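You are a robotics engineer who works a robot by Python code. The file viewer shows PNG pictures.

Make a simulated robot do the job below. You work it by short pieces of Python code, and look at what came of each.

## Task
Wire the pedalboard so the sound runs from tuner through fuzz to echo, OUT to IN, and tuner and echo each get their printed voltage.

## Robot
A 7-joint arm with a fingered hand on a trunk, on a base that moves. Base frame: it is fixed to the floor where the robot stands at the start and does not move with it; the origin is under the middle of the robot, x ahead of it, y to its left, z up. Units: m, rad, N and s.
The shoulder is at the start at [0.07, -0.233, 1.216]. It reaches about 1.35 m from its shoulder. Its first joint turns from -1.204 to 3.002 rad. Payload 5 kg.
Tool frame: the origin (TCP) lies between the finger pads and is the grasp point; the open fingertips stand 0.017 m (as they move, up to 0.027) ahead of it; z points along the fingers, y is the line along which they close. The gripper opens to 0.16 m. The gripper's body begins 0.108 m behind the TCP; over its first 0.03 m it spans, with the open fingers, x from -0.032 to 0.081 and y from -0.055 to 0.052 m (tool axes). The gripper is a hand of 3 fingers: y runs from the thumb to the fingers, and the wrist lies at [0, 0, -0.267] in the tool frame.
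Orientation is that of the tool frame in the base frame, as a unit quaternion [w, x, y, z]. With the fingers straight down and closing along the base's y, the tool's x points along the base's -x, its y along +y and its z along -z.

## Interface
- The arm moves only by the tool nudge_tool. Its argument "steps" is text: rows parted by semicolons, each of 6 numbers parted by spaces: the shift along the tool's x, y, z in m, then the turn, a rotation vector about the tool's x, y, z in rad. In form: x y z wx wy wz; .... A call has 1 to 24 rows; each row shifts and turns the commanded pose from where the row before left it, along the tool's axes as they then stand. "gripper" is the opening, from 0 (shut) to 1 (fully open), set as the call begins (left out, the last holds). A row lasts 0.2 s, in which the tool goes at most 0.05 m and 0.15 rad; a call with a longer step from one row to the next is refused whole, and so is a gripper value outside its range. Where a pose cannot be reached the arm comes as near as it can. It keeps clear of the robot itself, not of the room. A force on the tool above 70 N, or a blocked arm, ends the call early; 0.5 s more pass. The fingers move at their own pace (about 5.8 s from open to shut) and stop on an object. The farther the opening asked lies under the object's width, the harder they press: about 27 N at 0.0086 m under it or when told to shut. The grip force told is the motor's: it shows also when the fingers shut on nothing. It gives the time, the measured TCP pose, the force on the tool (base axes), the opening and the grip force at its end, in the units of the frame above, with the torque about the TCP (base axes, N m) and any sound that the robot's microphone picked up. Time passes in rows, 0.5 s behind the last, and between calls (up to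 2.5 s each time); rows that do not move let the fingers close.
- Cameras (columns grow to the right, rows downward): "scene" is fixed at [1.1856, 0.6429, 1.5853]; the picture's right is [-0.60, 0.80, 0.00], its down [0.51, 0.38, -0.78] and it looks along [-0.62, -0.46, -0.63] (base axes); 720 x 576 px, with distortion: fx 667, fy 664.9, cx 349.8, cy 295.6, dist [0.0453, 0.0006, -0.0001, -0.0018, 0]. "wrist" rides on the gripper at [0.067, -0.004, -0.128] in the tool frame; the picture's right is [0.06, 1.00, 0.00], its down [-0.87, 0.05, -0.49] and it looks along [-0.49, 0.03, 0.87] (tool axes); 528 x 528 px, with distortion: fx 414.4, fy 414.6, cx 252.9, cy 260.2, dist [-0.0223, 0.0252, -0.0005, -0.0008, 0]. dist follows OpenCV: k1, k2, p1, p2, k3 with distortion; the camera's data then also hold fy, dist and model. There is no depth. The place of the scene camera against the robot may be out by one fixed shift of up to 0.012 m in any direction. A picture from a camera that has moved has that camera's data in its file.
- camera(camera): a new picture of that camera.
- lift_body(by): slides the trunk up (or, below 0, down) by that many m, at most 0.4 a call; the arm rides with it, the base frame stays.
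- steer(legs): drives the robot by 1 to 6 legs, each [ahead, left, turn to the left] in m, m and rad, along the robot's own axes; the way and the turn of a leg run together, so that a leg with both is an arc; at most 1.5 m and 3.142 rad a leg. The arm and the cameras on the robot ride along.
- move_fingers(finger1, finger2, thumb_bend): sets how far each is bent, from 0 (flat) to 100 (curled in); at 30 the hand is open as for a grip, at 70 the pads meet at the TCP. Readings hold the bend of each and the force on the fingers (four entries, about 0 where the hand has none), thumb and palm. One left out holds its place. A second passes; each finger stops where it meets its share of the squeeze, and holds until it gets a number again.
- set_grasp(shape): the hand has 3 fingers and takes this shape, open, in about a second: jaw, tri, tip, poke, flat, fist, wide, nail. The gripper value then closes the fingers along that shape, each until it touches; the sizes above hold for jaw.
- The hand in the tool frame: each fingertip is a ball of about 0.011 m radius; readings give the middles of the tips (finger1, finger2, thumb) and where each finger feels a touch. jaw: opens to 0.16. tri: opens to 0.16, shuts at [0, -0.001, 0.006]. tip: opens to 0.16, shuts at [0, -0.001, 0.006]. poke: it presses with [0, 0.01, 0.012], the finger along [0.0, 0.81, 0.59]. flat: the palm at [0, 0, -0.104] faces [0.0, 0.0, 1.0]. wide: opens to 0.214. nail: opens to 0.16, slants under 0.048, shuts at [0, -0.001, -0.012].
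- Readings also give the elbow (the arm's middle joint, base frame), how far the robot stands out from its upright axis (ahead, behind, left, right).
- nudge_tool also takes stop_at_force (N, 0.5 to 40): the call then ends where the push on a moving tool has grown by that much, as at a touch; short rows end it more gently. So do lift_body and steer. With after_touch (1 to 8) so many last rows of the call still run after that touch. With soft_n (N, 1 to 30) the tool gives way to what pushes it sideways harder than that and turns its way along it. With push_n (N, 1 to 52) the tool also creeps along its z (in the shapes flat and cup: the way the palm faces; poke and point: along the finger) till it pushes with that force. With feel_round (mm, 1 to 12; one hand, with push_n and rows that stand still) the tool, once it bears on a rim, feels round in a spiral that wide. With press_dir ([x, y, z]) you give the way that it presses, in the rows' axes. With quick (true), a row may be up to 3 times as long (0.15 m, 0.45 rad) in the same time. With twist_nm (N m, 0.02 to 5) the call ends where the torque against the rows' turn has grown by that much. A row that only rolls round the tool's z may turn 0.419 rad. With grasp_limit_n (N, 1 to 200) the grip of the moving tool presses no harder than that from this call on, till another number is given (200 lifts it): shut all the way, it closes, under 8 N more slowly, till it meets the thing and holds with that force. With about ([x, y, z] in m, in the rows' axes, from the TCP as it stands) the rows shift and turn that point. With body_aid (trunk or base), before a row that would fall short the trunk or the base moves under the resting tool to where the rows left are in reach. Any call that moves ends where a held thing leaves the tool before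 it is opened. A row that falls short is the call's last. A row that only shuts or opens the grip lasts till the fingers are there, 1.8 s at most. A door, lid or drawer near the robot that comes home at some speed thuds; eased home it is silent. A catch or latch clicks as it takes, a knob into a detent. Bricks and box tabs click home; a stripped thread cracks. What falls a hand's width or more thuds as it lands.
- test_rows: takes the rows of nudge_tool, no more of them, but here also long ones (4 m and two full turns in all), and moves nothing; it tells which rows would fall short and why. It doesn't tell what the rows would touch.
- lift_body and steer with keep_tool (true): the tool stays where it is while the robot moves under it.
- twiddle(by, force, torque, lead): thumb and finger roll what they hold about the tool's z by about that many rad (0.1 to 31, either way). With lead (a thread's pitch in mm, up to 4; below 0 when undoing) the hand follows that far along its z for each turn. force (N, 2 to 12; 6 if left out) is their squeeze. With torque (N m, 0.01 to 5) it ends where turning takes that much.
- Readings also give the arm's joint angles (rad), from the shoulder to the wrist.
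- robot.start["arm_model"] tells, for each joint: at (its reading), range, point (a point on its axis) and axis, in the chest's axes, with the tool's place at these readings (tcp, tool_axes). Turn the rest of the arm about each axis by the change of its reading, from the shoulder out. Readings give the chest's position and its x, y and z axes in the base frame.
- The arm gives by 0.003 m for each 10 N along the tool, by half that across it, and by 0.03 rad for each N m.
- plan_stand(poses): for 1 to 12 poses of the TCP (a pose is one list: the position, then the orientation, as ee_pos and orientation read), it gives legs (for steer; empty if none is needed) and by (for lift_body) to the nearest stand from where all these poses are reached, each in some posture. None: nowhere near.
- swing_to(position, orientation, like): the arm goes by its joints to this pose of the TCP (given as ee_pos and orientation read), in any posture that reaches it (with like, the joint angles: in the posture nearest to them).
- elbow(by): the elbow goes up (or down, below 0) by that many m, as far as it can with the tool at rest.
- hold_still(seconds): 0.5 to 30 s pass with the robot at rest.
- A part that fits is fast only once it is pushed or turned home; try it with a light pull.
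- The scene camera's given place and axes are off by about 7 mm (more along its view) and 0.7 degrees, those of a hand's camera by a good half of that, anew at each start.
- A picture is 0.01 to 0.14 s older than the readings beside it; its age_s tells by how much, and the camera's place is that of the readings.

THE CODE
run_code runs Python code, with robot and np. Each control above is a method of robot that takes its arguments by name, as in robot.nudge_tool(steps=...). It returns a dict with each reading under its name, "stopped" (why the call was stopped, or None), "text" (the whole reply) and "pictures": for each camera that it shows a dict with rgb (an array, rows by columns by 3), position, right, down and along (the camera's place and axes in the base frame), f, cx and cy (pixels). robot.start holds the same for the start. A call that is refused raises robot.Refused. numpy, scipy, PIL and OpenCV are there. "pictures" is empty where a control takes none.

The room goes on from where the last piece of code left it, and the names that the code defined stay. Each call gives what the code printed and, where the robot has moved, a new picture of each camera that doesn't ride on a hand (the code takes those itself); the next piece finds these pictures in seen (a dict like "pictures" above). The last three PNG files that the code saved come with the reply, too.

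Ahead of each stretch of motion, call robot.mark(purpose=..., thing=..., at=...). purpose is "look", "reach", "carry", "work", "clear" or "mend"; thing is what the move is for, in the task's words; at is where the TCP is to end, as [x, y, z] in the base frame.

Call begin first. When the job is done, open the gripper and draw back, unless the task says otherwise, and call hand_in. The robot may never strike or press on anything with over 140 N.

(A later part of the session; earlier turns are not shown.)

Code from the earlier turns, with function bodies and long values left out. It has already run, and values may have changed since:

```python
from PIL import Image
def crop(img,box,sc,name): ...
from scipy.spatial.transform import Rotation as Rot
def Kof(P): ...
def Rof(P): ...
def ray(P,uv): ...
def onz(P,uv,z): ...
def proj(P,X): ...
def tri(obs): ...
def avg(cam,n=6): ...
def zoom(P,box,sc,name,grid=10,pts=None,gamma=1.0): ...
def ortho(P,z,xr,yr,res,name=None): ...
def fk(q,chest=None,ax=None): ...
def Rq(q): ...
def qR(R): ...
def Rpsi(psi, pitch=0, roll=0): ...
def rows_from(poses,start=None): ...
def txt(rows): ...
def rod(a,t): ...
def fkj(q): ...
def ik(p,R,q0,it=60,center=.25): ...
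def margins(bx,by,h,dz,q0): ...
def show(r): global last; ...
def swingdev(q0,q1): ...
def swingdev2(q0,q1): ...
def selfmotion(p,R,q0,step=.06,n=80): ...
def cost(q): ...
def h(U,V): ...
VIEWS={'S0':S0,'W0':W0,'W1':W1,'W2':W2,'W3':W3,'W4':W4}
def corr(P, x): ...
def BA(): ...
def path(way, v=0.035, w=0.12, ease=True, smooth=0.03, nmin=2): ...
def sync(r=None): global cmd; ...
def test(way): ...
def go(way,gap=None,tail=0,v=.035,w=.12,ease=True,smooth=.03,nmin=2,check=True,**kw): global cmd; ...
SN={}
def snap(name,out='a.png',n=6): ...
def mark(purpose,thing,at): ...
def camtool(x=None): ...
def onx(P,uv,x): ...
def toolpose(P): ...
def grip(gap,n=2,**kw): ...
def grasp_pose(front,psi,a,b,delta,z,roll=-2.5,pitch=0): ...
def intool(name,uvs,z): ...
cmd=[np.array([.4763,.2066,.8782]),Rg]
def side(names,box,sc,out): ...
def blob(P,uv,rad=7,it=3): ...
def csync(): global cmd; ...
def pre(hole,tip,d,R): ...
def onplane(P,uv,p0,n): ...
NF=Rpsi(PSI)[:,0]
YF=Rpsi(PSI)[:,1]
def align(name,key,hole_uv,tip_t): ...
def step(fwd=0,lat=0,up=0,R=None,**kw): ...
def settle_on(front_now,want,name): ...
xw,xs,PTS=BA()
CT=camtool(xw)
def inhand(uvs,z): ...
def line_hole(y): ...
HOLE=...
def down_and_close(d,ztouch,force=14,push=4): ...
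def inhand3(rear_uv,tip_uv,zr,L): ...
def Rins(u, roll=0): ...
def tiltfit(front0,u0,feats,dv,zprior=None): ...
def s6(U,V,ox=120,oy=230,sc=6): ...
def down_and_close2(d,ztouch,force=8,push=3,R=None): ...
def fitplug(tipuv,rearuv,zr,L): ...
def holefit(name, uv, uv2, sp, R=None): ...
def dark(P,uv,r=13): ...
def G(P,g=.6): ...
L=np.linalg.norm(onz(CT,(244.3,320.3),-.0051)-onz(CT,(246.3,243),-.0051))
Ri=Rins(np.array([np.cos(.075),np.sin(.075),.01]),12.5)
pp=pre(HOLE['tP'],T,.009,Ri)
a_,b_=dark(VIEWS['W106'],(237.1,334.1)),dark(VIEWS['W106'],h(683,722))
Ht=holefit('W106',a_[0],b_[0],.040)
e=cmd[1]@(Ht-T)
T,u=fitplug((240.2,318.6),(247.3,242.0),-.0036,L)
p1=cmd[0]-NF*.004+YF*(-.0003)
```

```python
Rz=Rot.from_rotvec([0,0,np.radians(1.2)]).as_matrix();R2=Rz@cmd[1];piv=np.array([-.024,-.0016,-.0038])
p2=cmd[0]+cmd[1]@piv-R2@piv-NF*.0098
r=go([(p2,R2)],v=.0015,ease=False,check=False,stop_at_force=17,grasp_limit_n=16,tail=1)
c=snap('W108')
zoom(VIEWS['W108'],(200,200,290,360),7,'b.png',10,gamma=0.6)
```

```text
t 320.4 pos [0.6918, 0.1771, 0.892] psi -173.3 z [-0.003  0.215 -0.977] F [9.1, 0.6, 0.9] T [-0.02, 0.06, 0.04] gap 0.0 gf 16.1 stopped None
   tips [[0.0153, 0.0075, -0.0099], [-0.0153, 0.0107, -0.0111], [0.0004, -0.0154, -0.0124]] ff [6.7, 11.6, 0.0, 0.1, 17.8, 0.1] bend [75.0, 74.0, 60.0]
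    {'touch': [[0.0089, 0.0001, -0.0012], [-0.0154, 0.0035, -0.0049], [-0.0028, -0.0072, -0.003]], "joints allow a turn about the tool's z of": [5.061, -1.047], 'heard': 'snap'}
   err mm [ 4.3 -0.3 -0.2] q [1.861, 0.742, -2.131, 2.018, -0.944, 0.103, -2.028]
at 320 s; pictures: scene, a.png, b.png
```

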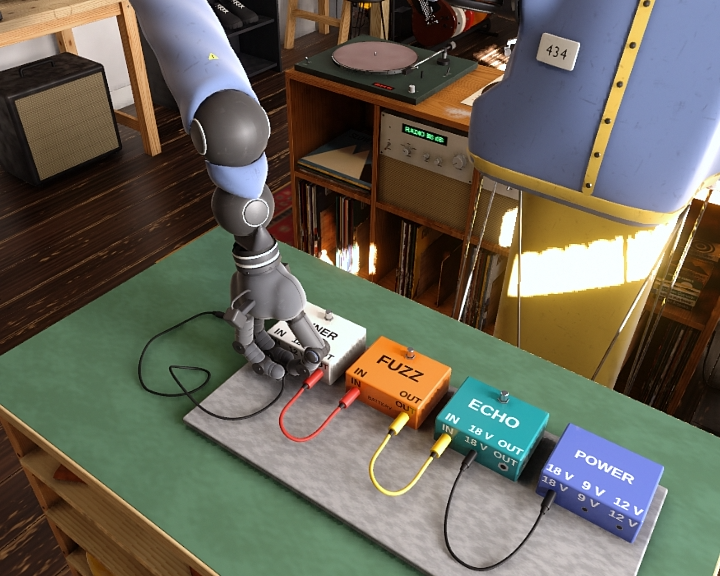

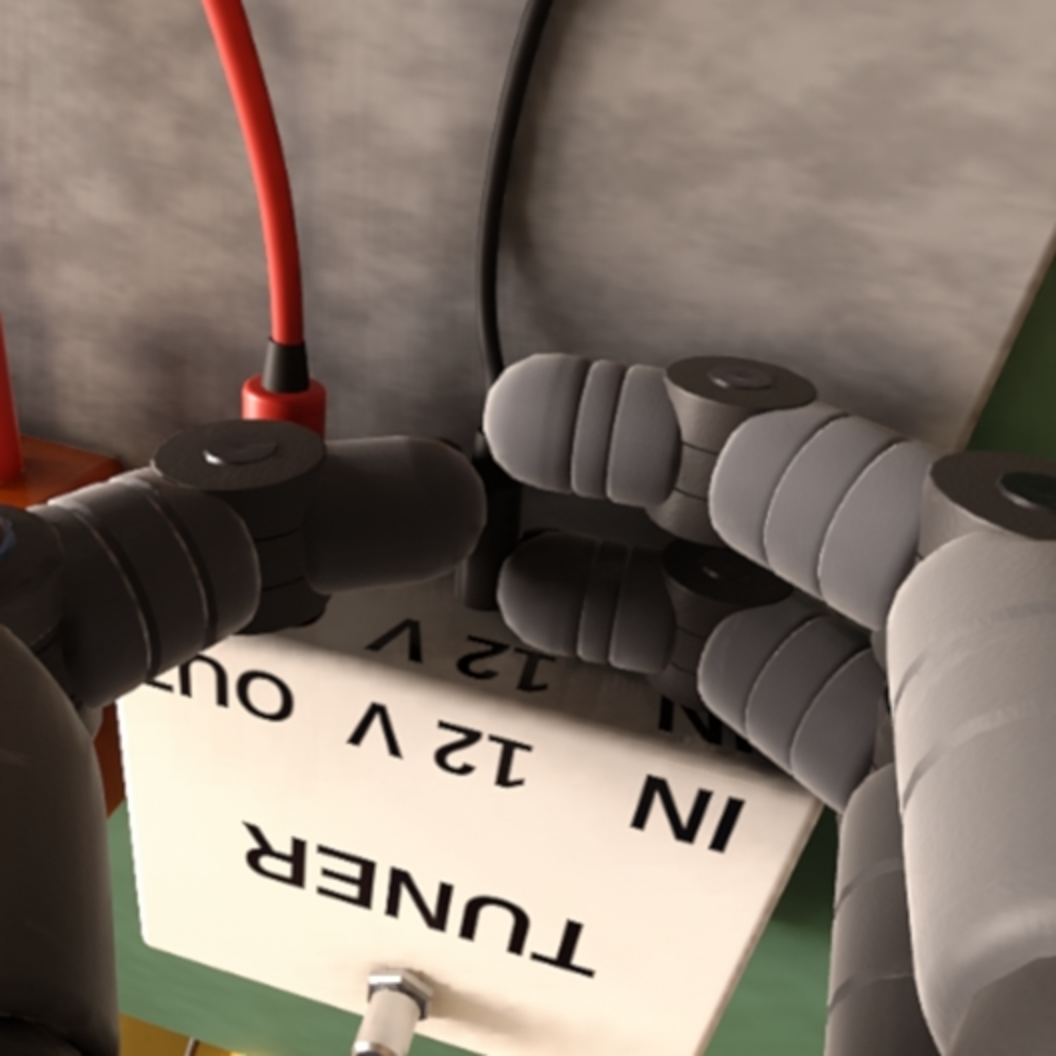

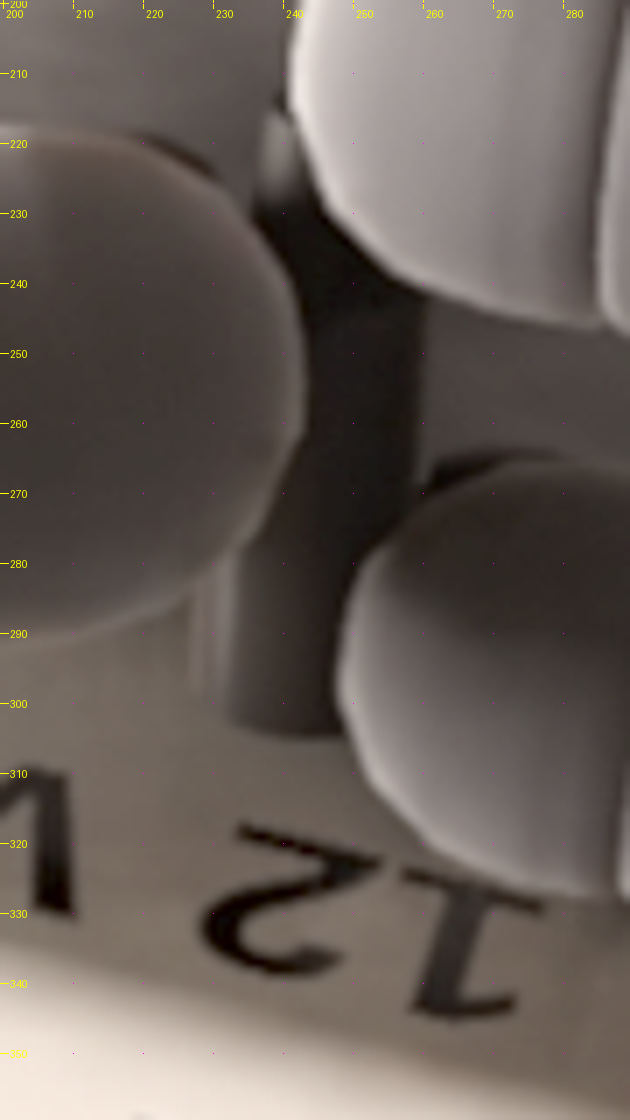

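```python
mark('work','light pull on power plug in tuner 12 V',cmd[0]+NF*.0047)
r=step(-.0047,tail=3)
c=snap('W109',out=None)
side(['W108','W109'],(200,230,290,360),6,'a.png')
zoom(SN['W104'],(190,295,250,335),16,'b.png',10,gamma=.7)
zoom(SN['W109'],(190,295,250,335),16,'c.png',10,gamma=.7)
```

```text
t 321.7 pos [0.6918, 0.1771, 0.8918] psi -173.1 z [-0.005  0.213 -0.977] F [-1.6, -1.0, 1.9] T [0.0, 0.04, 0.0] gap 0.0 gf 16.2 stopped None
   tips [[0.0153, 0.0075, -0.0099], [-0.0153, 0.0107, -0.0111], [0.0004, -0.0154, -0.0124]] ff [6.0, 11.7, 0.1, 0.1, 18.1, 0.0] bend [75.0, 74.0, 60.0]
    {'mean force': [-1.21, -1.63, 1.99], 'touch': [[0.0088, 0.0, -0.0015], [-0.0136, 0.0039, -0.0046], [-0.0031, -0.0074, -0.0032]], "joints allow a turn about the tool's z of": [5.061, -1.047]}
   err mm [-0.4 -0.5 -0.4] q [1.859, 0.74, -2.131, 2.012, -0.944, 0.11, -2.032]
at 322 s; pictures: scene, a.png, b.png, c.png
```

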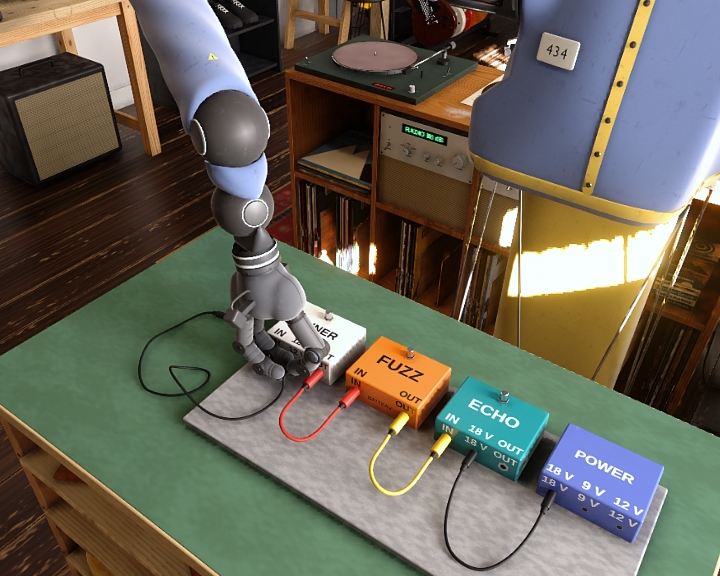

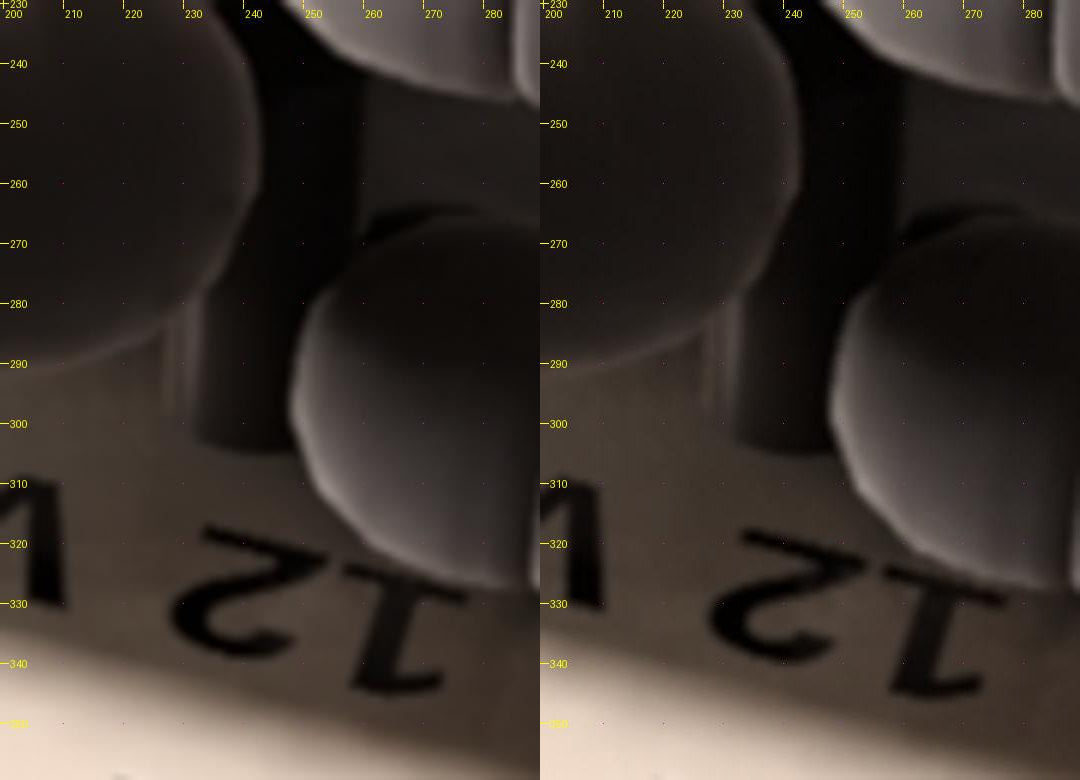

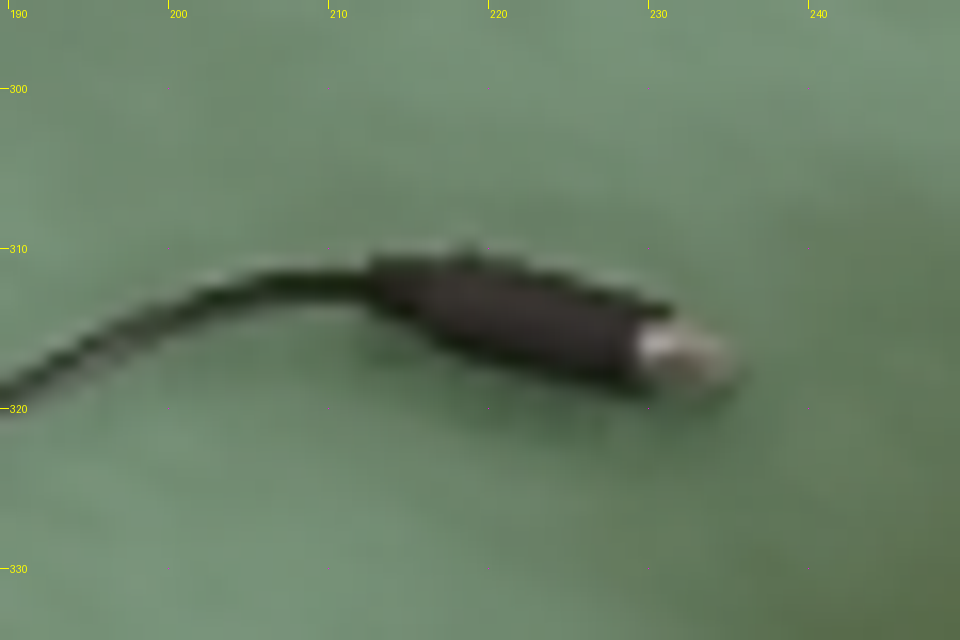

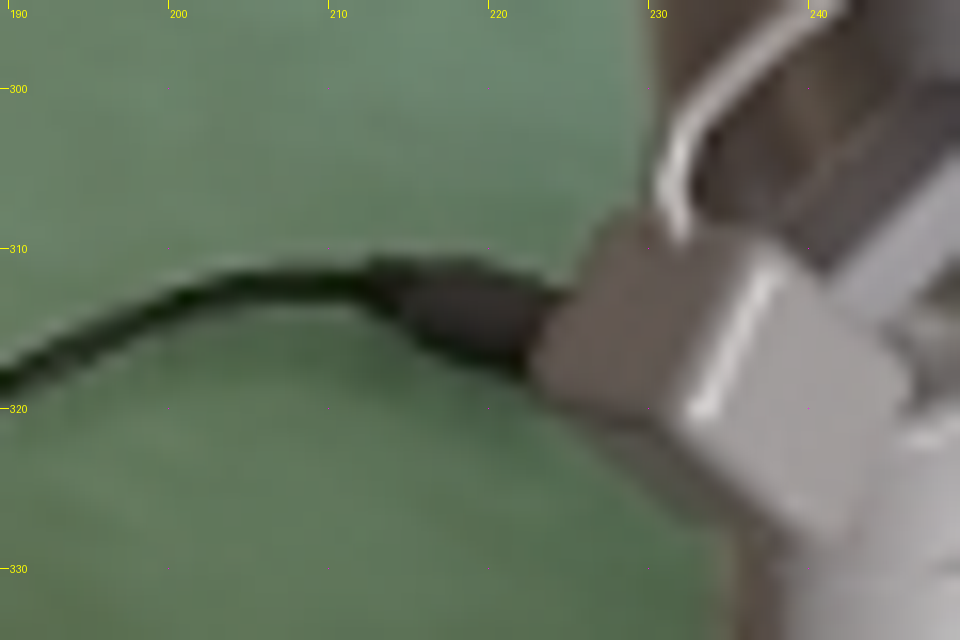

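```python
r=step(-.0007,tail=2,nmin=1)
S=corr(SN['W104'],xs)
X=np.array([onz(S,p,.865) for p in [(235.3,318.8),(230,317.2),(217.2,313.4),(212.7,312.2)]]);d=X[0]-X[3];hd=np.degrees(np.arctan2(d[1],d[0]))%360
print(X,hd)
pg,Rg=grasp_pose(X[1]+[.002,0,0],hd,.0225,-.0003,8,.8595,roll=4)
way=[(cmd[0]-cmd[1][:,2]*.028+[.003,0,0],cmd[1]),(np.array([.695,.13,.955]),Rpsi(168,0,9)),(np.array([.665,.04,.95]),Rpsi(135,0,6)),(pg+[.002,.005,.06],Rg),(pg+[0,0,.028],Rg)]
t=test(way+[(pg,Rg)]);print(t)
if r['mean force'][0]<-2 and 'would fall short' not in t:
    mark('clear','power plug in tuner 12 V',way[0][0])
    grip(.017,n=1,grasp_limit_n=8)
    mark('reach','other plug of the long power lead',pg)
    go(way,v=.025,tail=1,smooth=.025)
    c=snap('W110')
```

```text
t 322.4 pos [0.692, 0.1771, 0.8916] psi -173.1 z [-0.005  0.213 -0.977] F [-4.9, -1.3, 2.6] T [-0.04, 0.06, 0.0] gap 0.0 gf 16.3 stopped None
   tips [[0.0153, 0.0075, -0.0099], [-0.0153, 0.0107, -0.0111], [-0.0005, -0.0137, -0.0118]] ff [5.8, 11.4, 0.1, 0.0, 18.3, 0.1] bend [75.0, 74.0, 60.0]
    {'mean force': [-5.14, -1.25, 2.43], 'touch': [[0.0086, 0.0004, -0.0008], [-0.0129, 0.0042, -0.0055], [-0.0031, -0.0074, -0.0034]], "joints allow a turn about the tool's z of": [5.061, -1.047]}
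   err mm [-0.9 -0.5 -0.6] q [1.859, 0.738, -2.131, 2.009, -0.946, 0.112, -2.033]
[[ 0.6332  0.0117  0.865 ]
 [ 0.6355  0.0019  0.865 ]
 [ 0.6412 -0.0219  0.865 ]
 [ 0.6434 -0.03    0.865 ]] 103.68699065877638
every row is in reach
t 324.6 pos [0.6918, 0.1774, 0.8922] psi -173.1 z [-0.003  0.215 -0.977] F [0.5, -1.0, -0.2] T [-0.03, 0.02, 0.02] gap 0.0185 gf 0.1 stopped None
   tips [[0.0146, 0.0185, -0.012], [-0.0151, 0.0207, -0.012], [-0.0003, -0.0205, -0.0135]] ff [0.0, 0.2, 0.1, 0.1, 0.0, 0.0] bend [71.0, 70.0, 57.0]
    {'mean force': [0.85, 0.23, -0.22], "joints allow a turn about the tool's z of": [5.061, -1.047]}
t 328.2 pos [0.6439, -0.0209, 0.8875] psi 111.8 z [ 0.066  0.018 -0.998] F [-0.5, -1.0, 1.0] T [-0.03, -0.04, 0.02] gap 0.0182 gf 0.0 stopped None
   tips [[0.0146, 0.0198, -0.0116], [-0.0155, 0.0191, -0.0123], [-0.0003, -0.0205, -0.0135]] ff [0.0, 0.0, 0.0, 0.1, 0.1, 0.0] bend [71.0, 71.0, 57.0]
    {"joints allow a turn about the tool's z of": [3.84, -2.094]}
   err mm [ 0.8 -1.   0. ] q [1.901, 1.023, -2.166, 2.114, -1.161, -0.066, -0.92]
at 328 s; pictures: scene, a.png
```

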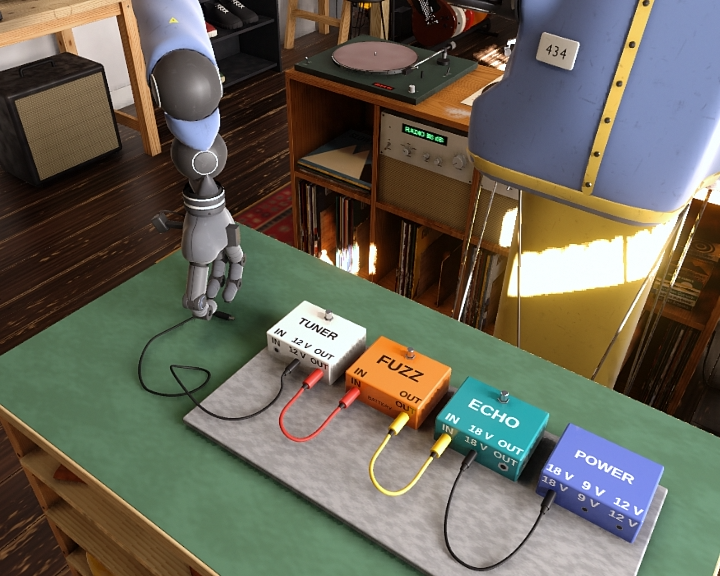

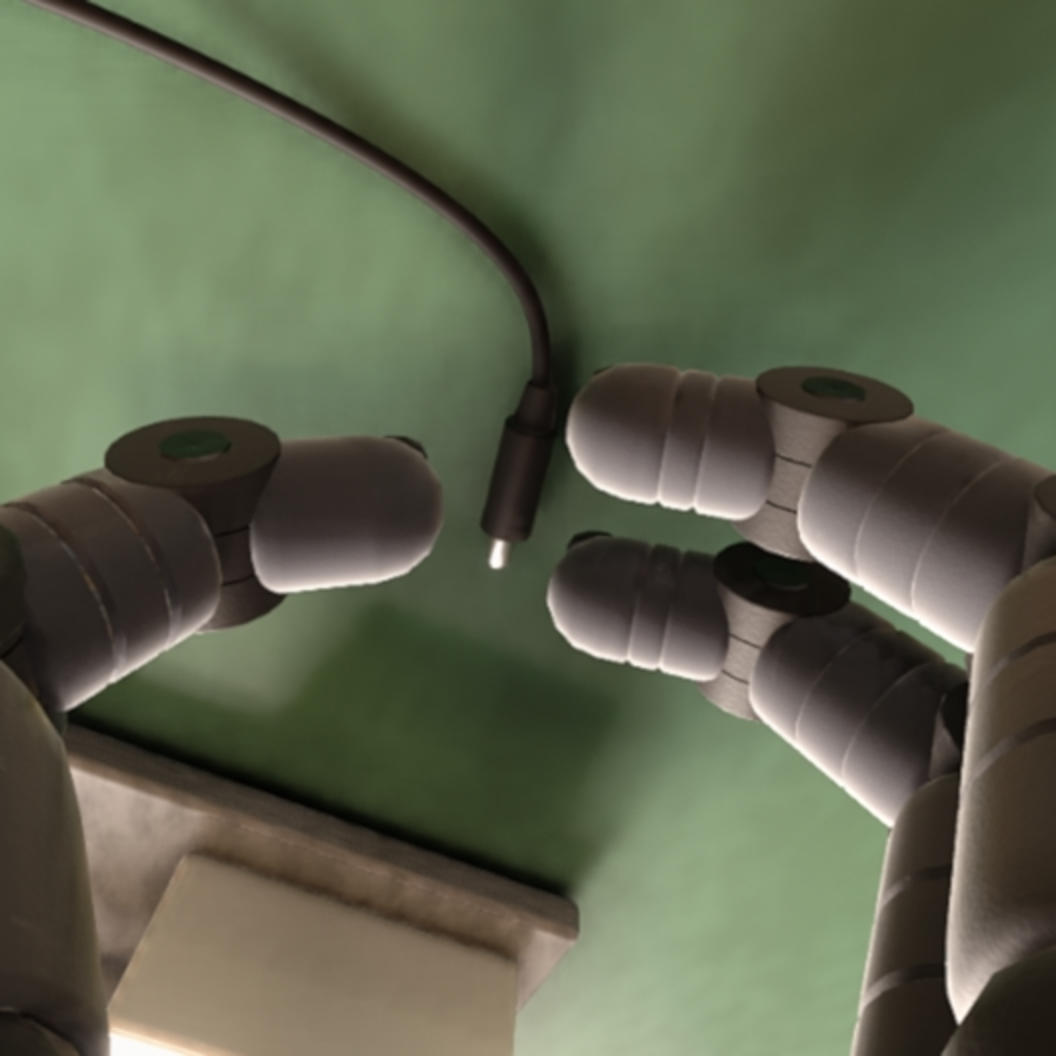

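```python
X=intool('W110',[h(497,565),h(505,531),h(531,426),h(540,385)],.865)
d=X[0]-X[2];hd=np.degrees(np.arctan2(d[1],d[0]))%360
csync()
pg,Rg=grasp_pose(X[1],hd,.0228,-.0003,8,.8595,roll=5.5,pitch=.7)
go([(pg+[0,0,.0075],Rg)],v=.012,tail=1)
c=snap('W111')
```

```text
[0.6328 0.0092 0.865 ] [-31.6   0.8  22.6]
[0.6348 0.0008 0.865 ] [-23.1   2.   22.5]
[ 0.6403 -0.0228  0.865 ] [ 0.8  5.8 22.5]
[ 0.6424 -0.031   0.865 ] [ 9.3  6.9 22.4]
heading 103.5 len [ 8.6 24.2  8.5]
t 329.5 pos [0.641, -0.0221, 0.8659] psi 111.0 z [ 0.086  0.048 -0.995] F [0.2, -0.5, -0.1] T [0.0, 0.0, 0.01] gap 0.0182 gf 0.0 stopped None
   tips [[0.0146, 0.0198, -0.0116], [-0.0155, 0.0191, -0.0123], [-0.0003, -0.0205, -0.0135]] ff [0.0, 0.0, 0.1, 0.0, 0.1, 0.0] bend [71.0, 71.0, 57.0]
    {"joints allow a turn about the tool's z of": [3.84, -2.094]}
   err mm [ 0.7 -0.8 -1.1] q [1.831, 1.063, -2.119, 2.117, -1.134, -0.112, -0.942]
at 330 s; pictures: scene, a.png
```

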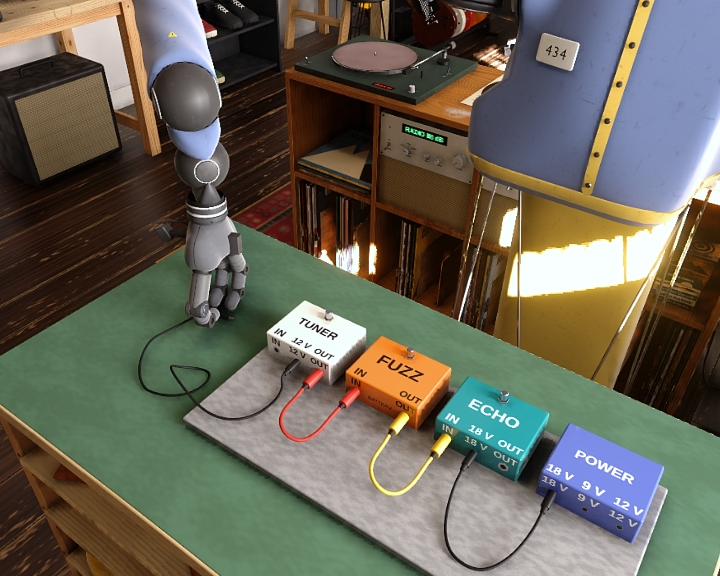

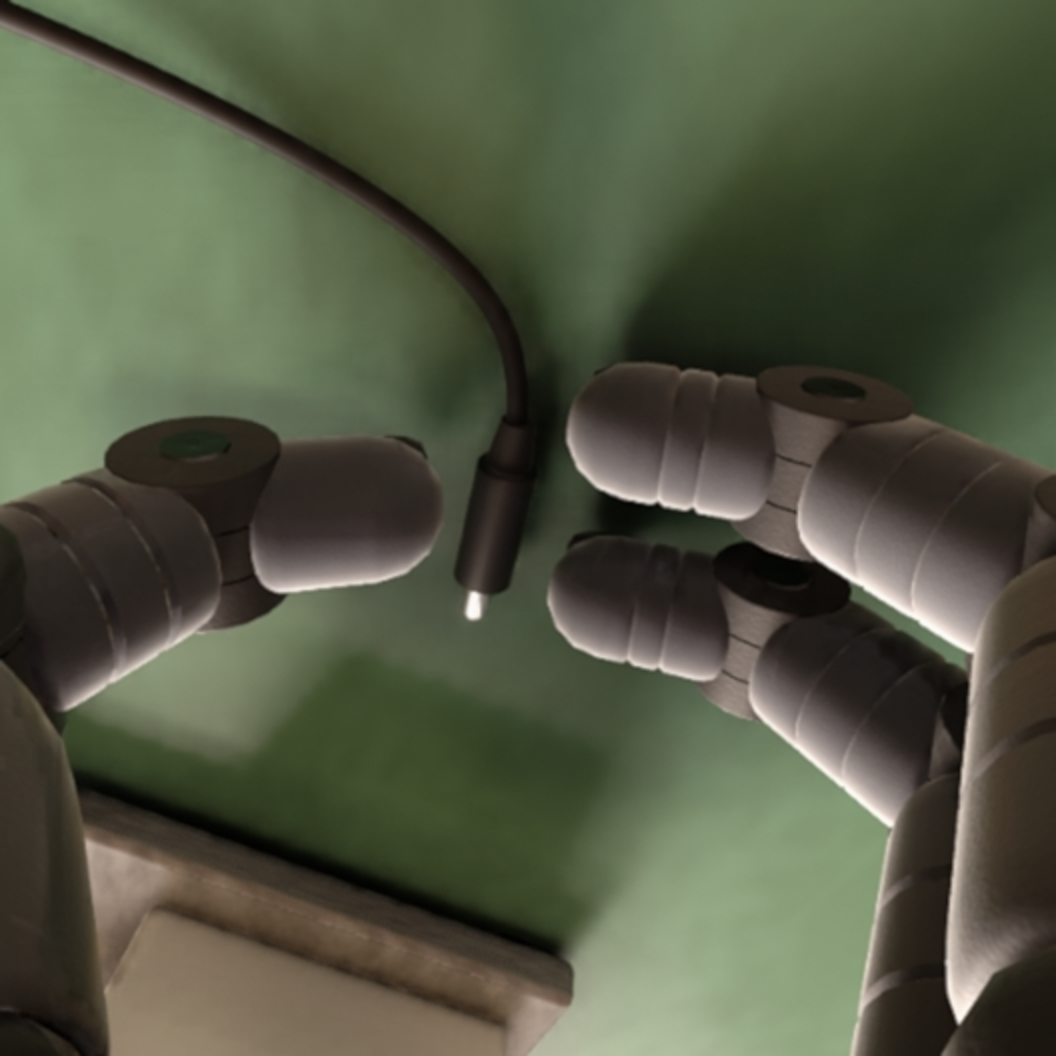

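```python
X=intool('W111',[h(473,618),h(482,583),h(505,467),h(515,423)],.865)
d=settle_on(X[1],[-.0229,-.003],'W111');print(d)
if np.linalg.norm(d)<.002:
    down_and_close(d,.860,force=8,push=3)
    c=snap('W112')
    zoom(VIEWS['W112'],(190,180,320,350),7,'b.png',10,gamma=0.5)
    S=corr(SN['W112'],xs);ortho(S,.868,(.55,.97),(-.15,.72),.0006,'c.png')
```

```text
[0.6337 0.0119 0.865 ] [-31.3  -3.5   2.9]
[0.6354 0.0035 0.865 ] [-22.9  -2.1   2.6]
[ 0.6414 -0.0205  0.865 ] [1.7 0.8 1.9]
[ 0.6433 -0.0288  0.865 ] [10.   2.1  1.7]
heading 103.3 len [ 8.5 24.8  8.4]
[-0.0008 -0.0003 -0.0001]
t 331.2 pos [0.6392, -0.0209, 0.8606] psi 111.2 z [ 0.087  0.049 -0.995] F [-0.4, -0.9, 1.1] T [-0.03, 0.01, 0.0] gap 0.0173 gf 0.0 stopped stopped in row 6: the force on the tool changed by as much as was asked; the commanded pose now lies on the row's line, as far along as the tool got
   tips [[0.015, 0.0191, -0.0121], [-0.0155, 0.0191, -0.0123], [-0.0003, -0.0205, -0.0135]] ff [1.4, 0.0, 0.0, 0.1, 0.0, 0.0] bend [71.0, 71.0, 57.0]
    {'touch': [[0.0149, 0.0193, -0.0021], None, None], "joints allow a turn about the tool's z of": [3.84, -2.094], 'stopped in row 6': "the force on the tool changed by as much as was asked; the commanded pose now lies on the row's line, as far along as the tool got"}
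t 333.6 pos [0.6397, -0.0205, 0.8605] psi 111.2 z [ 0.09   0.05  -0.995] F [1.4, -1.4, 4.1] T [0.05, -0.07, -0.03] gap 0.0023 gf 7.7 stopped None
   tips [[0.0147, 0.0095, -0.0121], [-0.015, 0.0101, -0.0118], [0.0001, -0.014, -0.0134]] ff [2.9, 4.5, 0.0, 0.1, 9.0, 0.0] bend [75.0, 74.0, 60.0]
    {'mean force': [-0.61, -0.55, 2.35], 'touch': [[0.0096, 0.0045, -0.0084], [-0.0129, 0.0027, -0.0067], [-0.0022, -0.0065, -0.0065]], "joints allow a turn about the tool's z of": [3.84, -2.094]}
at 334 s; pictures: scene, a.png, b.png, c.png
```

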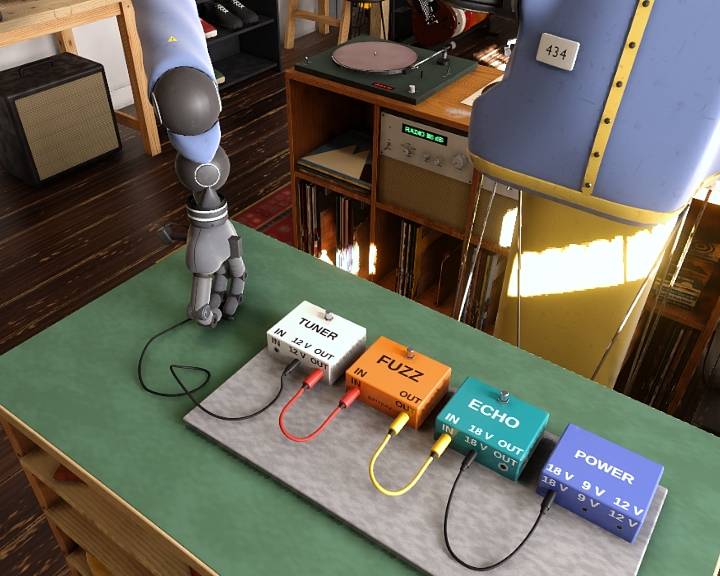

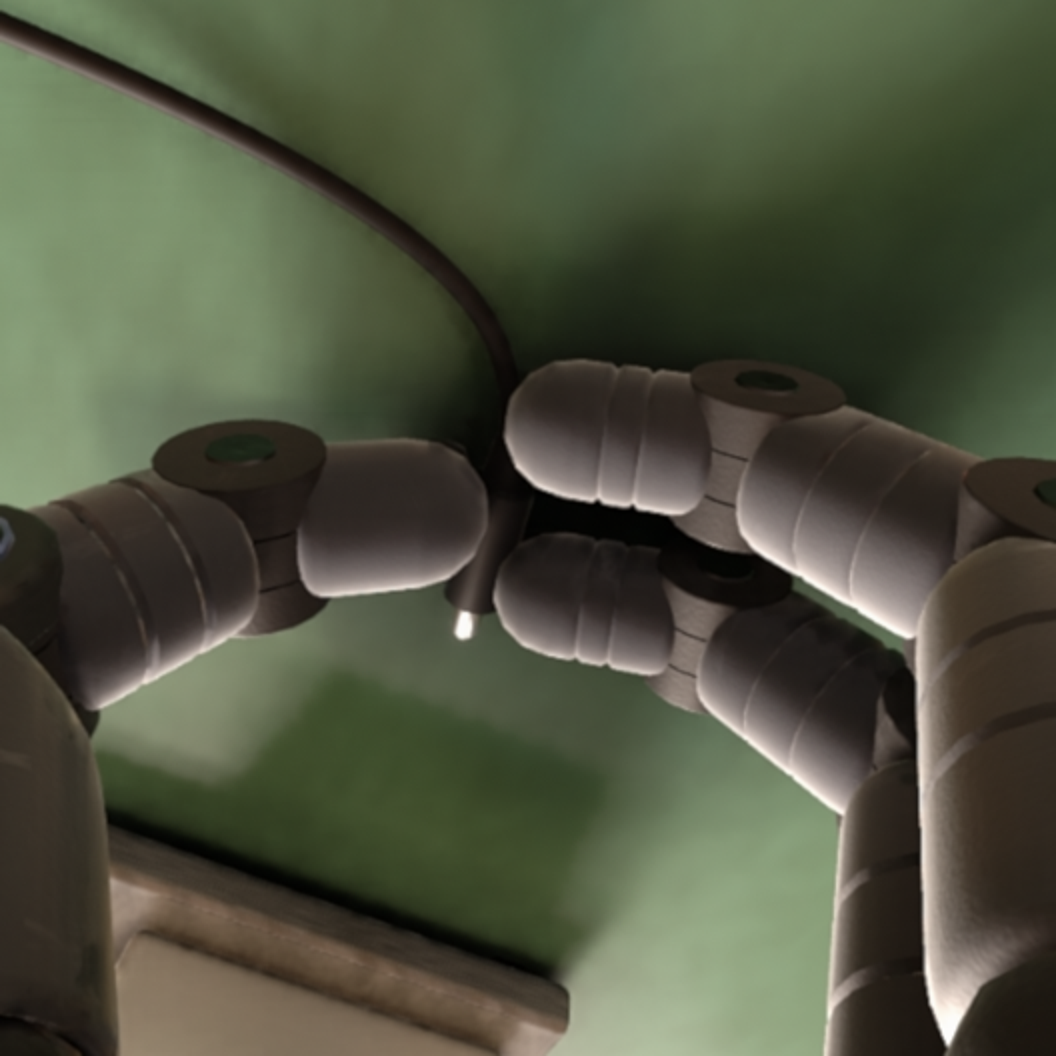

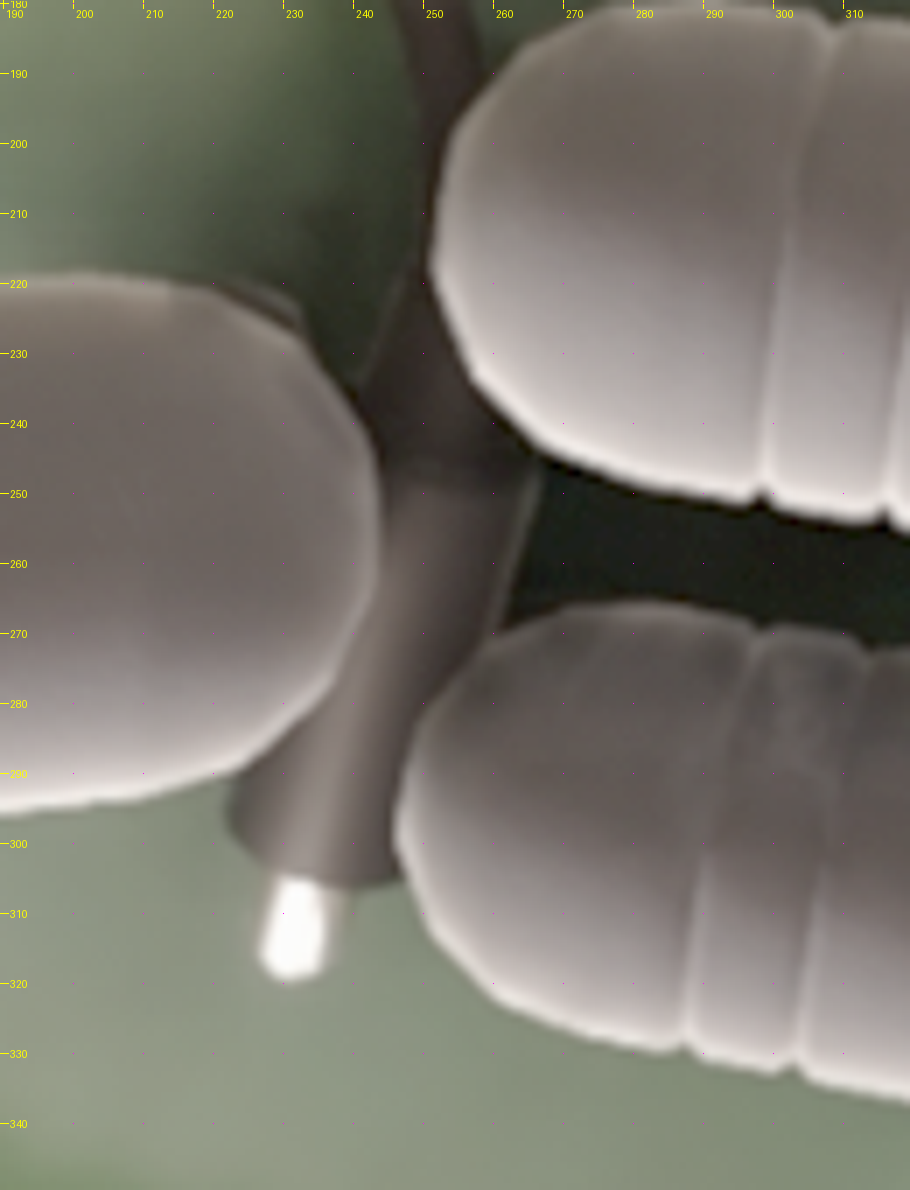

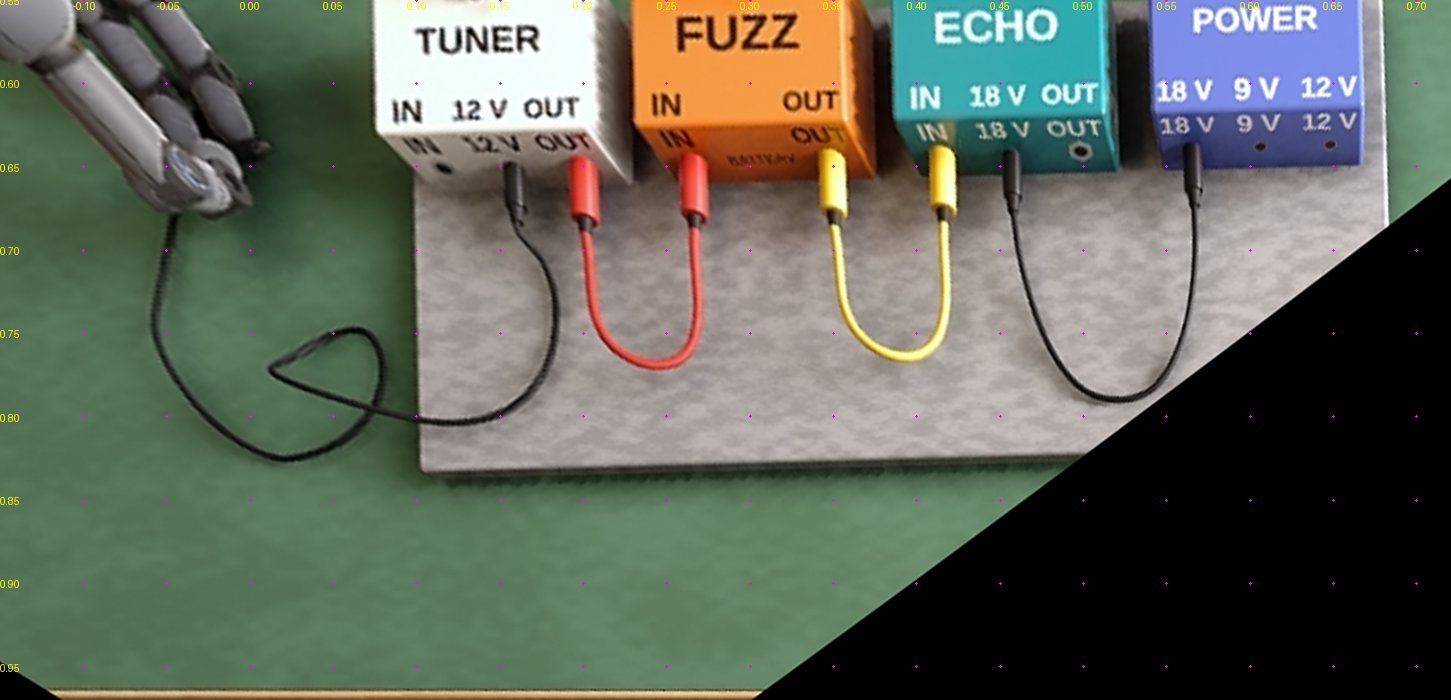

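```python
X112=intool('W112',[(231.3,318.3),(235.5,301.5),(251.3,244.5)],.865)
way=[(cmd[0]+[0,0,.03],cmd[1]),(np.array([.68,-.03,1.0]),Rpsi(118,0,3)),(np.array([.75,-.01,1.15]),Rpsi(125,0,1)),(np.array([.785,.04,1.26]),Rpsi(130,0,0))]
rest=[(np.array([.80,.2,1.30]),Rpsi(130,0,0)),(np.array([.81,.42,1.25]),Rpsi(130,0,0)),(np.array([.81,.58,1.12]),Rpsi(135,0,0)),(np.array([.78,.65,.99]),Rpsi(150,0,0)),(np.array([.70,.649,.888]),Rpsi(190,0,0))]
t=test(way+rest);print(t)
mark('carry','long power lead plug to power 12 V',[.696,.648,.888])
if 'would fall short' not in t:
    r=go([(cmd[0]+[0,0,.016],cmd[1])],v=.006,ease=False,grasp_limit_n=13)
    if min(r['finger forces'][:2])>1.5:
        r=go(way,v=.028,smooth=.05,tail=1)
    c=snap('W113')
    Image.fromarray(SN['W113']['rgb']).crop((0,50,400,480)).resize((1200,1290),Image.BICUBIC).save('b.png')
```

```text
[0.6333 0.0096 0.865 ] [-31.2  -5.1  -3.4]
[0.6349 0.0018 0.865 ] [-23.3  -3.8  -3.6]
[ 0.6393 -0.0222  0.865 ] [ 0.7  0.6 -4.4]
heading 100.7 len [ 8.  24.4]
every row is in reach
t 334.7 pos [0.6403, -0.0207, 0.8732] psi 111.2 z [ 0.09   0.05  -0.995] F [-0.4, 0.0, -0.1] T [-0.05, 0.02, 0.04] gap 0.0006 gf 12.8 stopped None
   tips [[0.0147, 0.0095, -0.0121], [-0.016, 0.0109, -0.0106], [0.0001, -0.014, -0.0134]] ff [3.9, 6.7, 0.1, 0.0, 12.0, 0.1] bend [75.0, 74.0, 60.0]
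    {'touch': [[0.0099, 0.0032, -0.0068], [-0.0118, 0.0014, -0.0061], [-0.0027, -0.0062, -0.0061]], "joints allow a turn about the tool's z of": [3.84, -2.094]}
   err mm [ 0.2  0.5 -3.5] q [1.836, 1.072, -2.105, 2.122, -1.15, -0.103, -0.941]
t 339.3 pos [0.786, 0.0394, 1.256] psi 129.8 z [-0.007  0.003 -1.   ] F [-0.9, 0.4, -0.1] T [0.01, -0.01, 0.02] gap 0.0008 gf 13.0 stopped None
   tips [[0.0147, 0.0095, -0.0121], [-0.016, 0.0109, -0.0106], [0.0001, -0.014, -0.0134]] ff [4.1, 6.7, 0.0, 0.0, 11.8, 0.0] bend [75.0, 74.0, 60.0]
    {'touch': [[0.01, 0.0024, -0.0067], [-0.012, 0.0023, -0.0057], [-0.0034, -0.0058, -0.0059]], "joints allow a turn about the tool's z of": [4.363, -1.571]}
   err mm [ 1.  -0.6 -4. ] q [2.438, 0.618, -2.309, 1.693, -1.328, 0.649, -1.37]
at 340 s; pictures: scene, a.png, b.png
```

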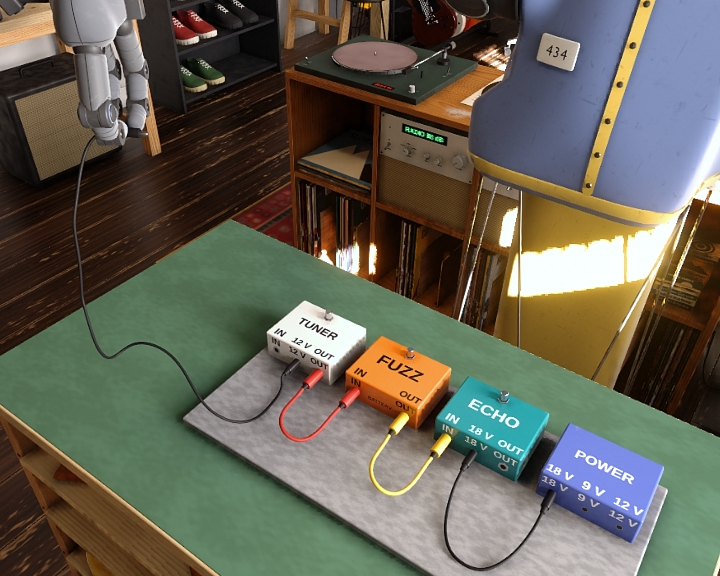

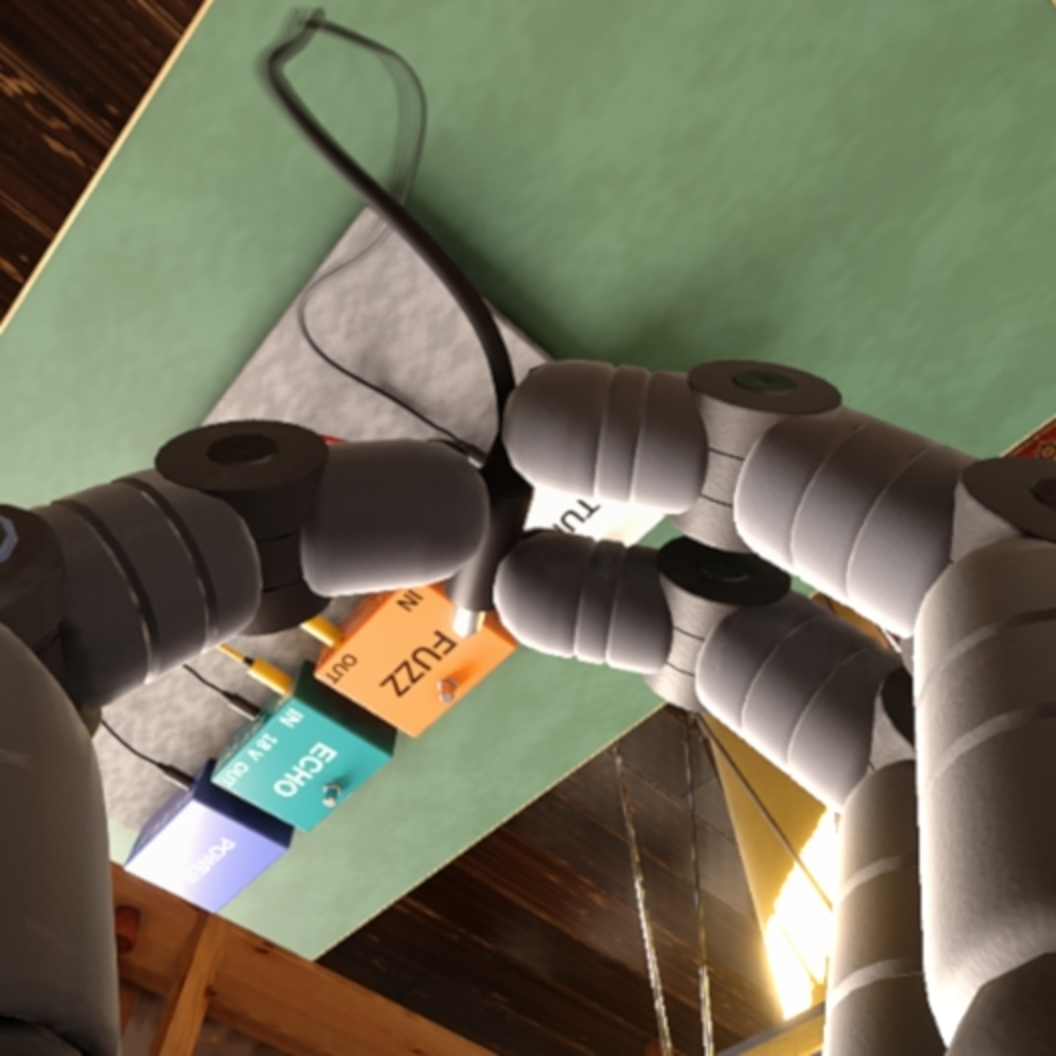

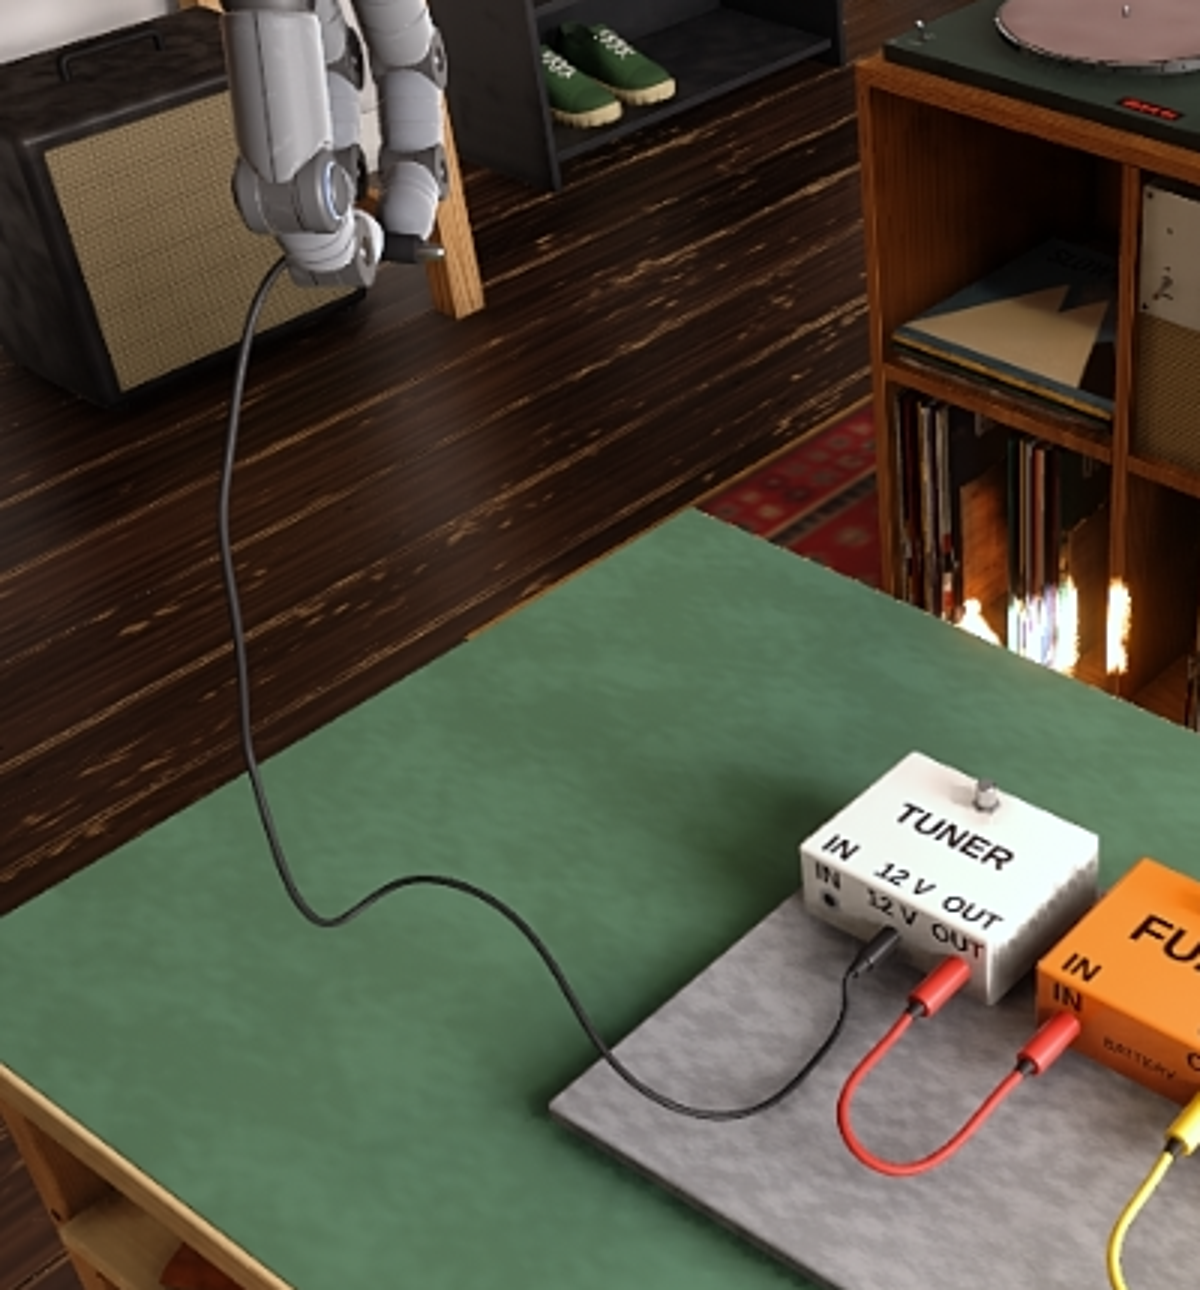

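```python
way=[(np.array([.80,.2,1.33]),Rpsi(128,0,0)),(np.array([.81,.42,1.29]),Rpsi(122,0,0)),(np.array([.81,.59,1.14]),Rpsi(122,0,0))]
r=go(way,v=.032,smooth=.08,tail=1)
c=snap('W114')
Image.fromarray(SN['W114']['rgb']).resize((1440,1152),Image.BICUBIC).save('b.png')
```

```text
t 344.5 pos [0.8113, 0.5908, 1.1379] psi 122.1 z [-0.007  0.004 -1.   ] F [-0.2, -0.4, -0.4] T [0.0, 0.01, 0.01] gap 0.0007 gf 13.2 stopped None
   tips [[0.0147, 0.0095, -0.0121], [-0.016, 0.0109, -0.0106], [0.0001, -0.014, -0.0134]] ff [4.4, 6.7, 0.1, 0.0, 11.4, 0.0] bend [75.0, 74.0, 60.0]
    {'touch': [[0.0097, 0.0026, -0.0067], [-0.0121, 0.0018, -0.0056], [-0.0034, -0.0066, -0.0056]], "joints allow a turn about the tool's z of": [3.84, -2.269]}
   err mm [ 1.3  0.8 -2.1] q [2.119, -0.14, -2.042, 1.279, -1.183, 0.668, -0.707]
at 345 s; pictures: scene, a.png, b.png
```

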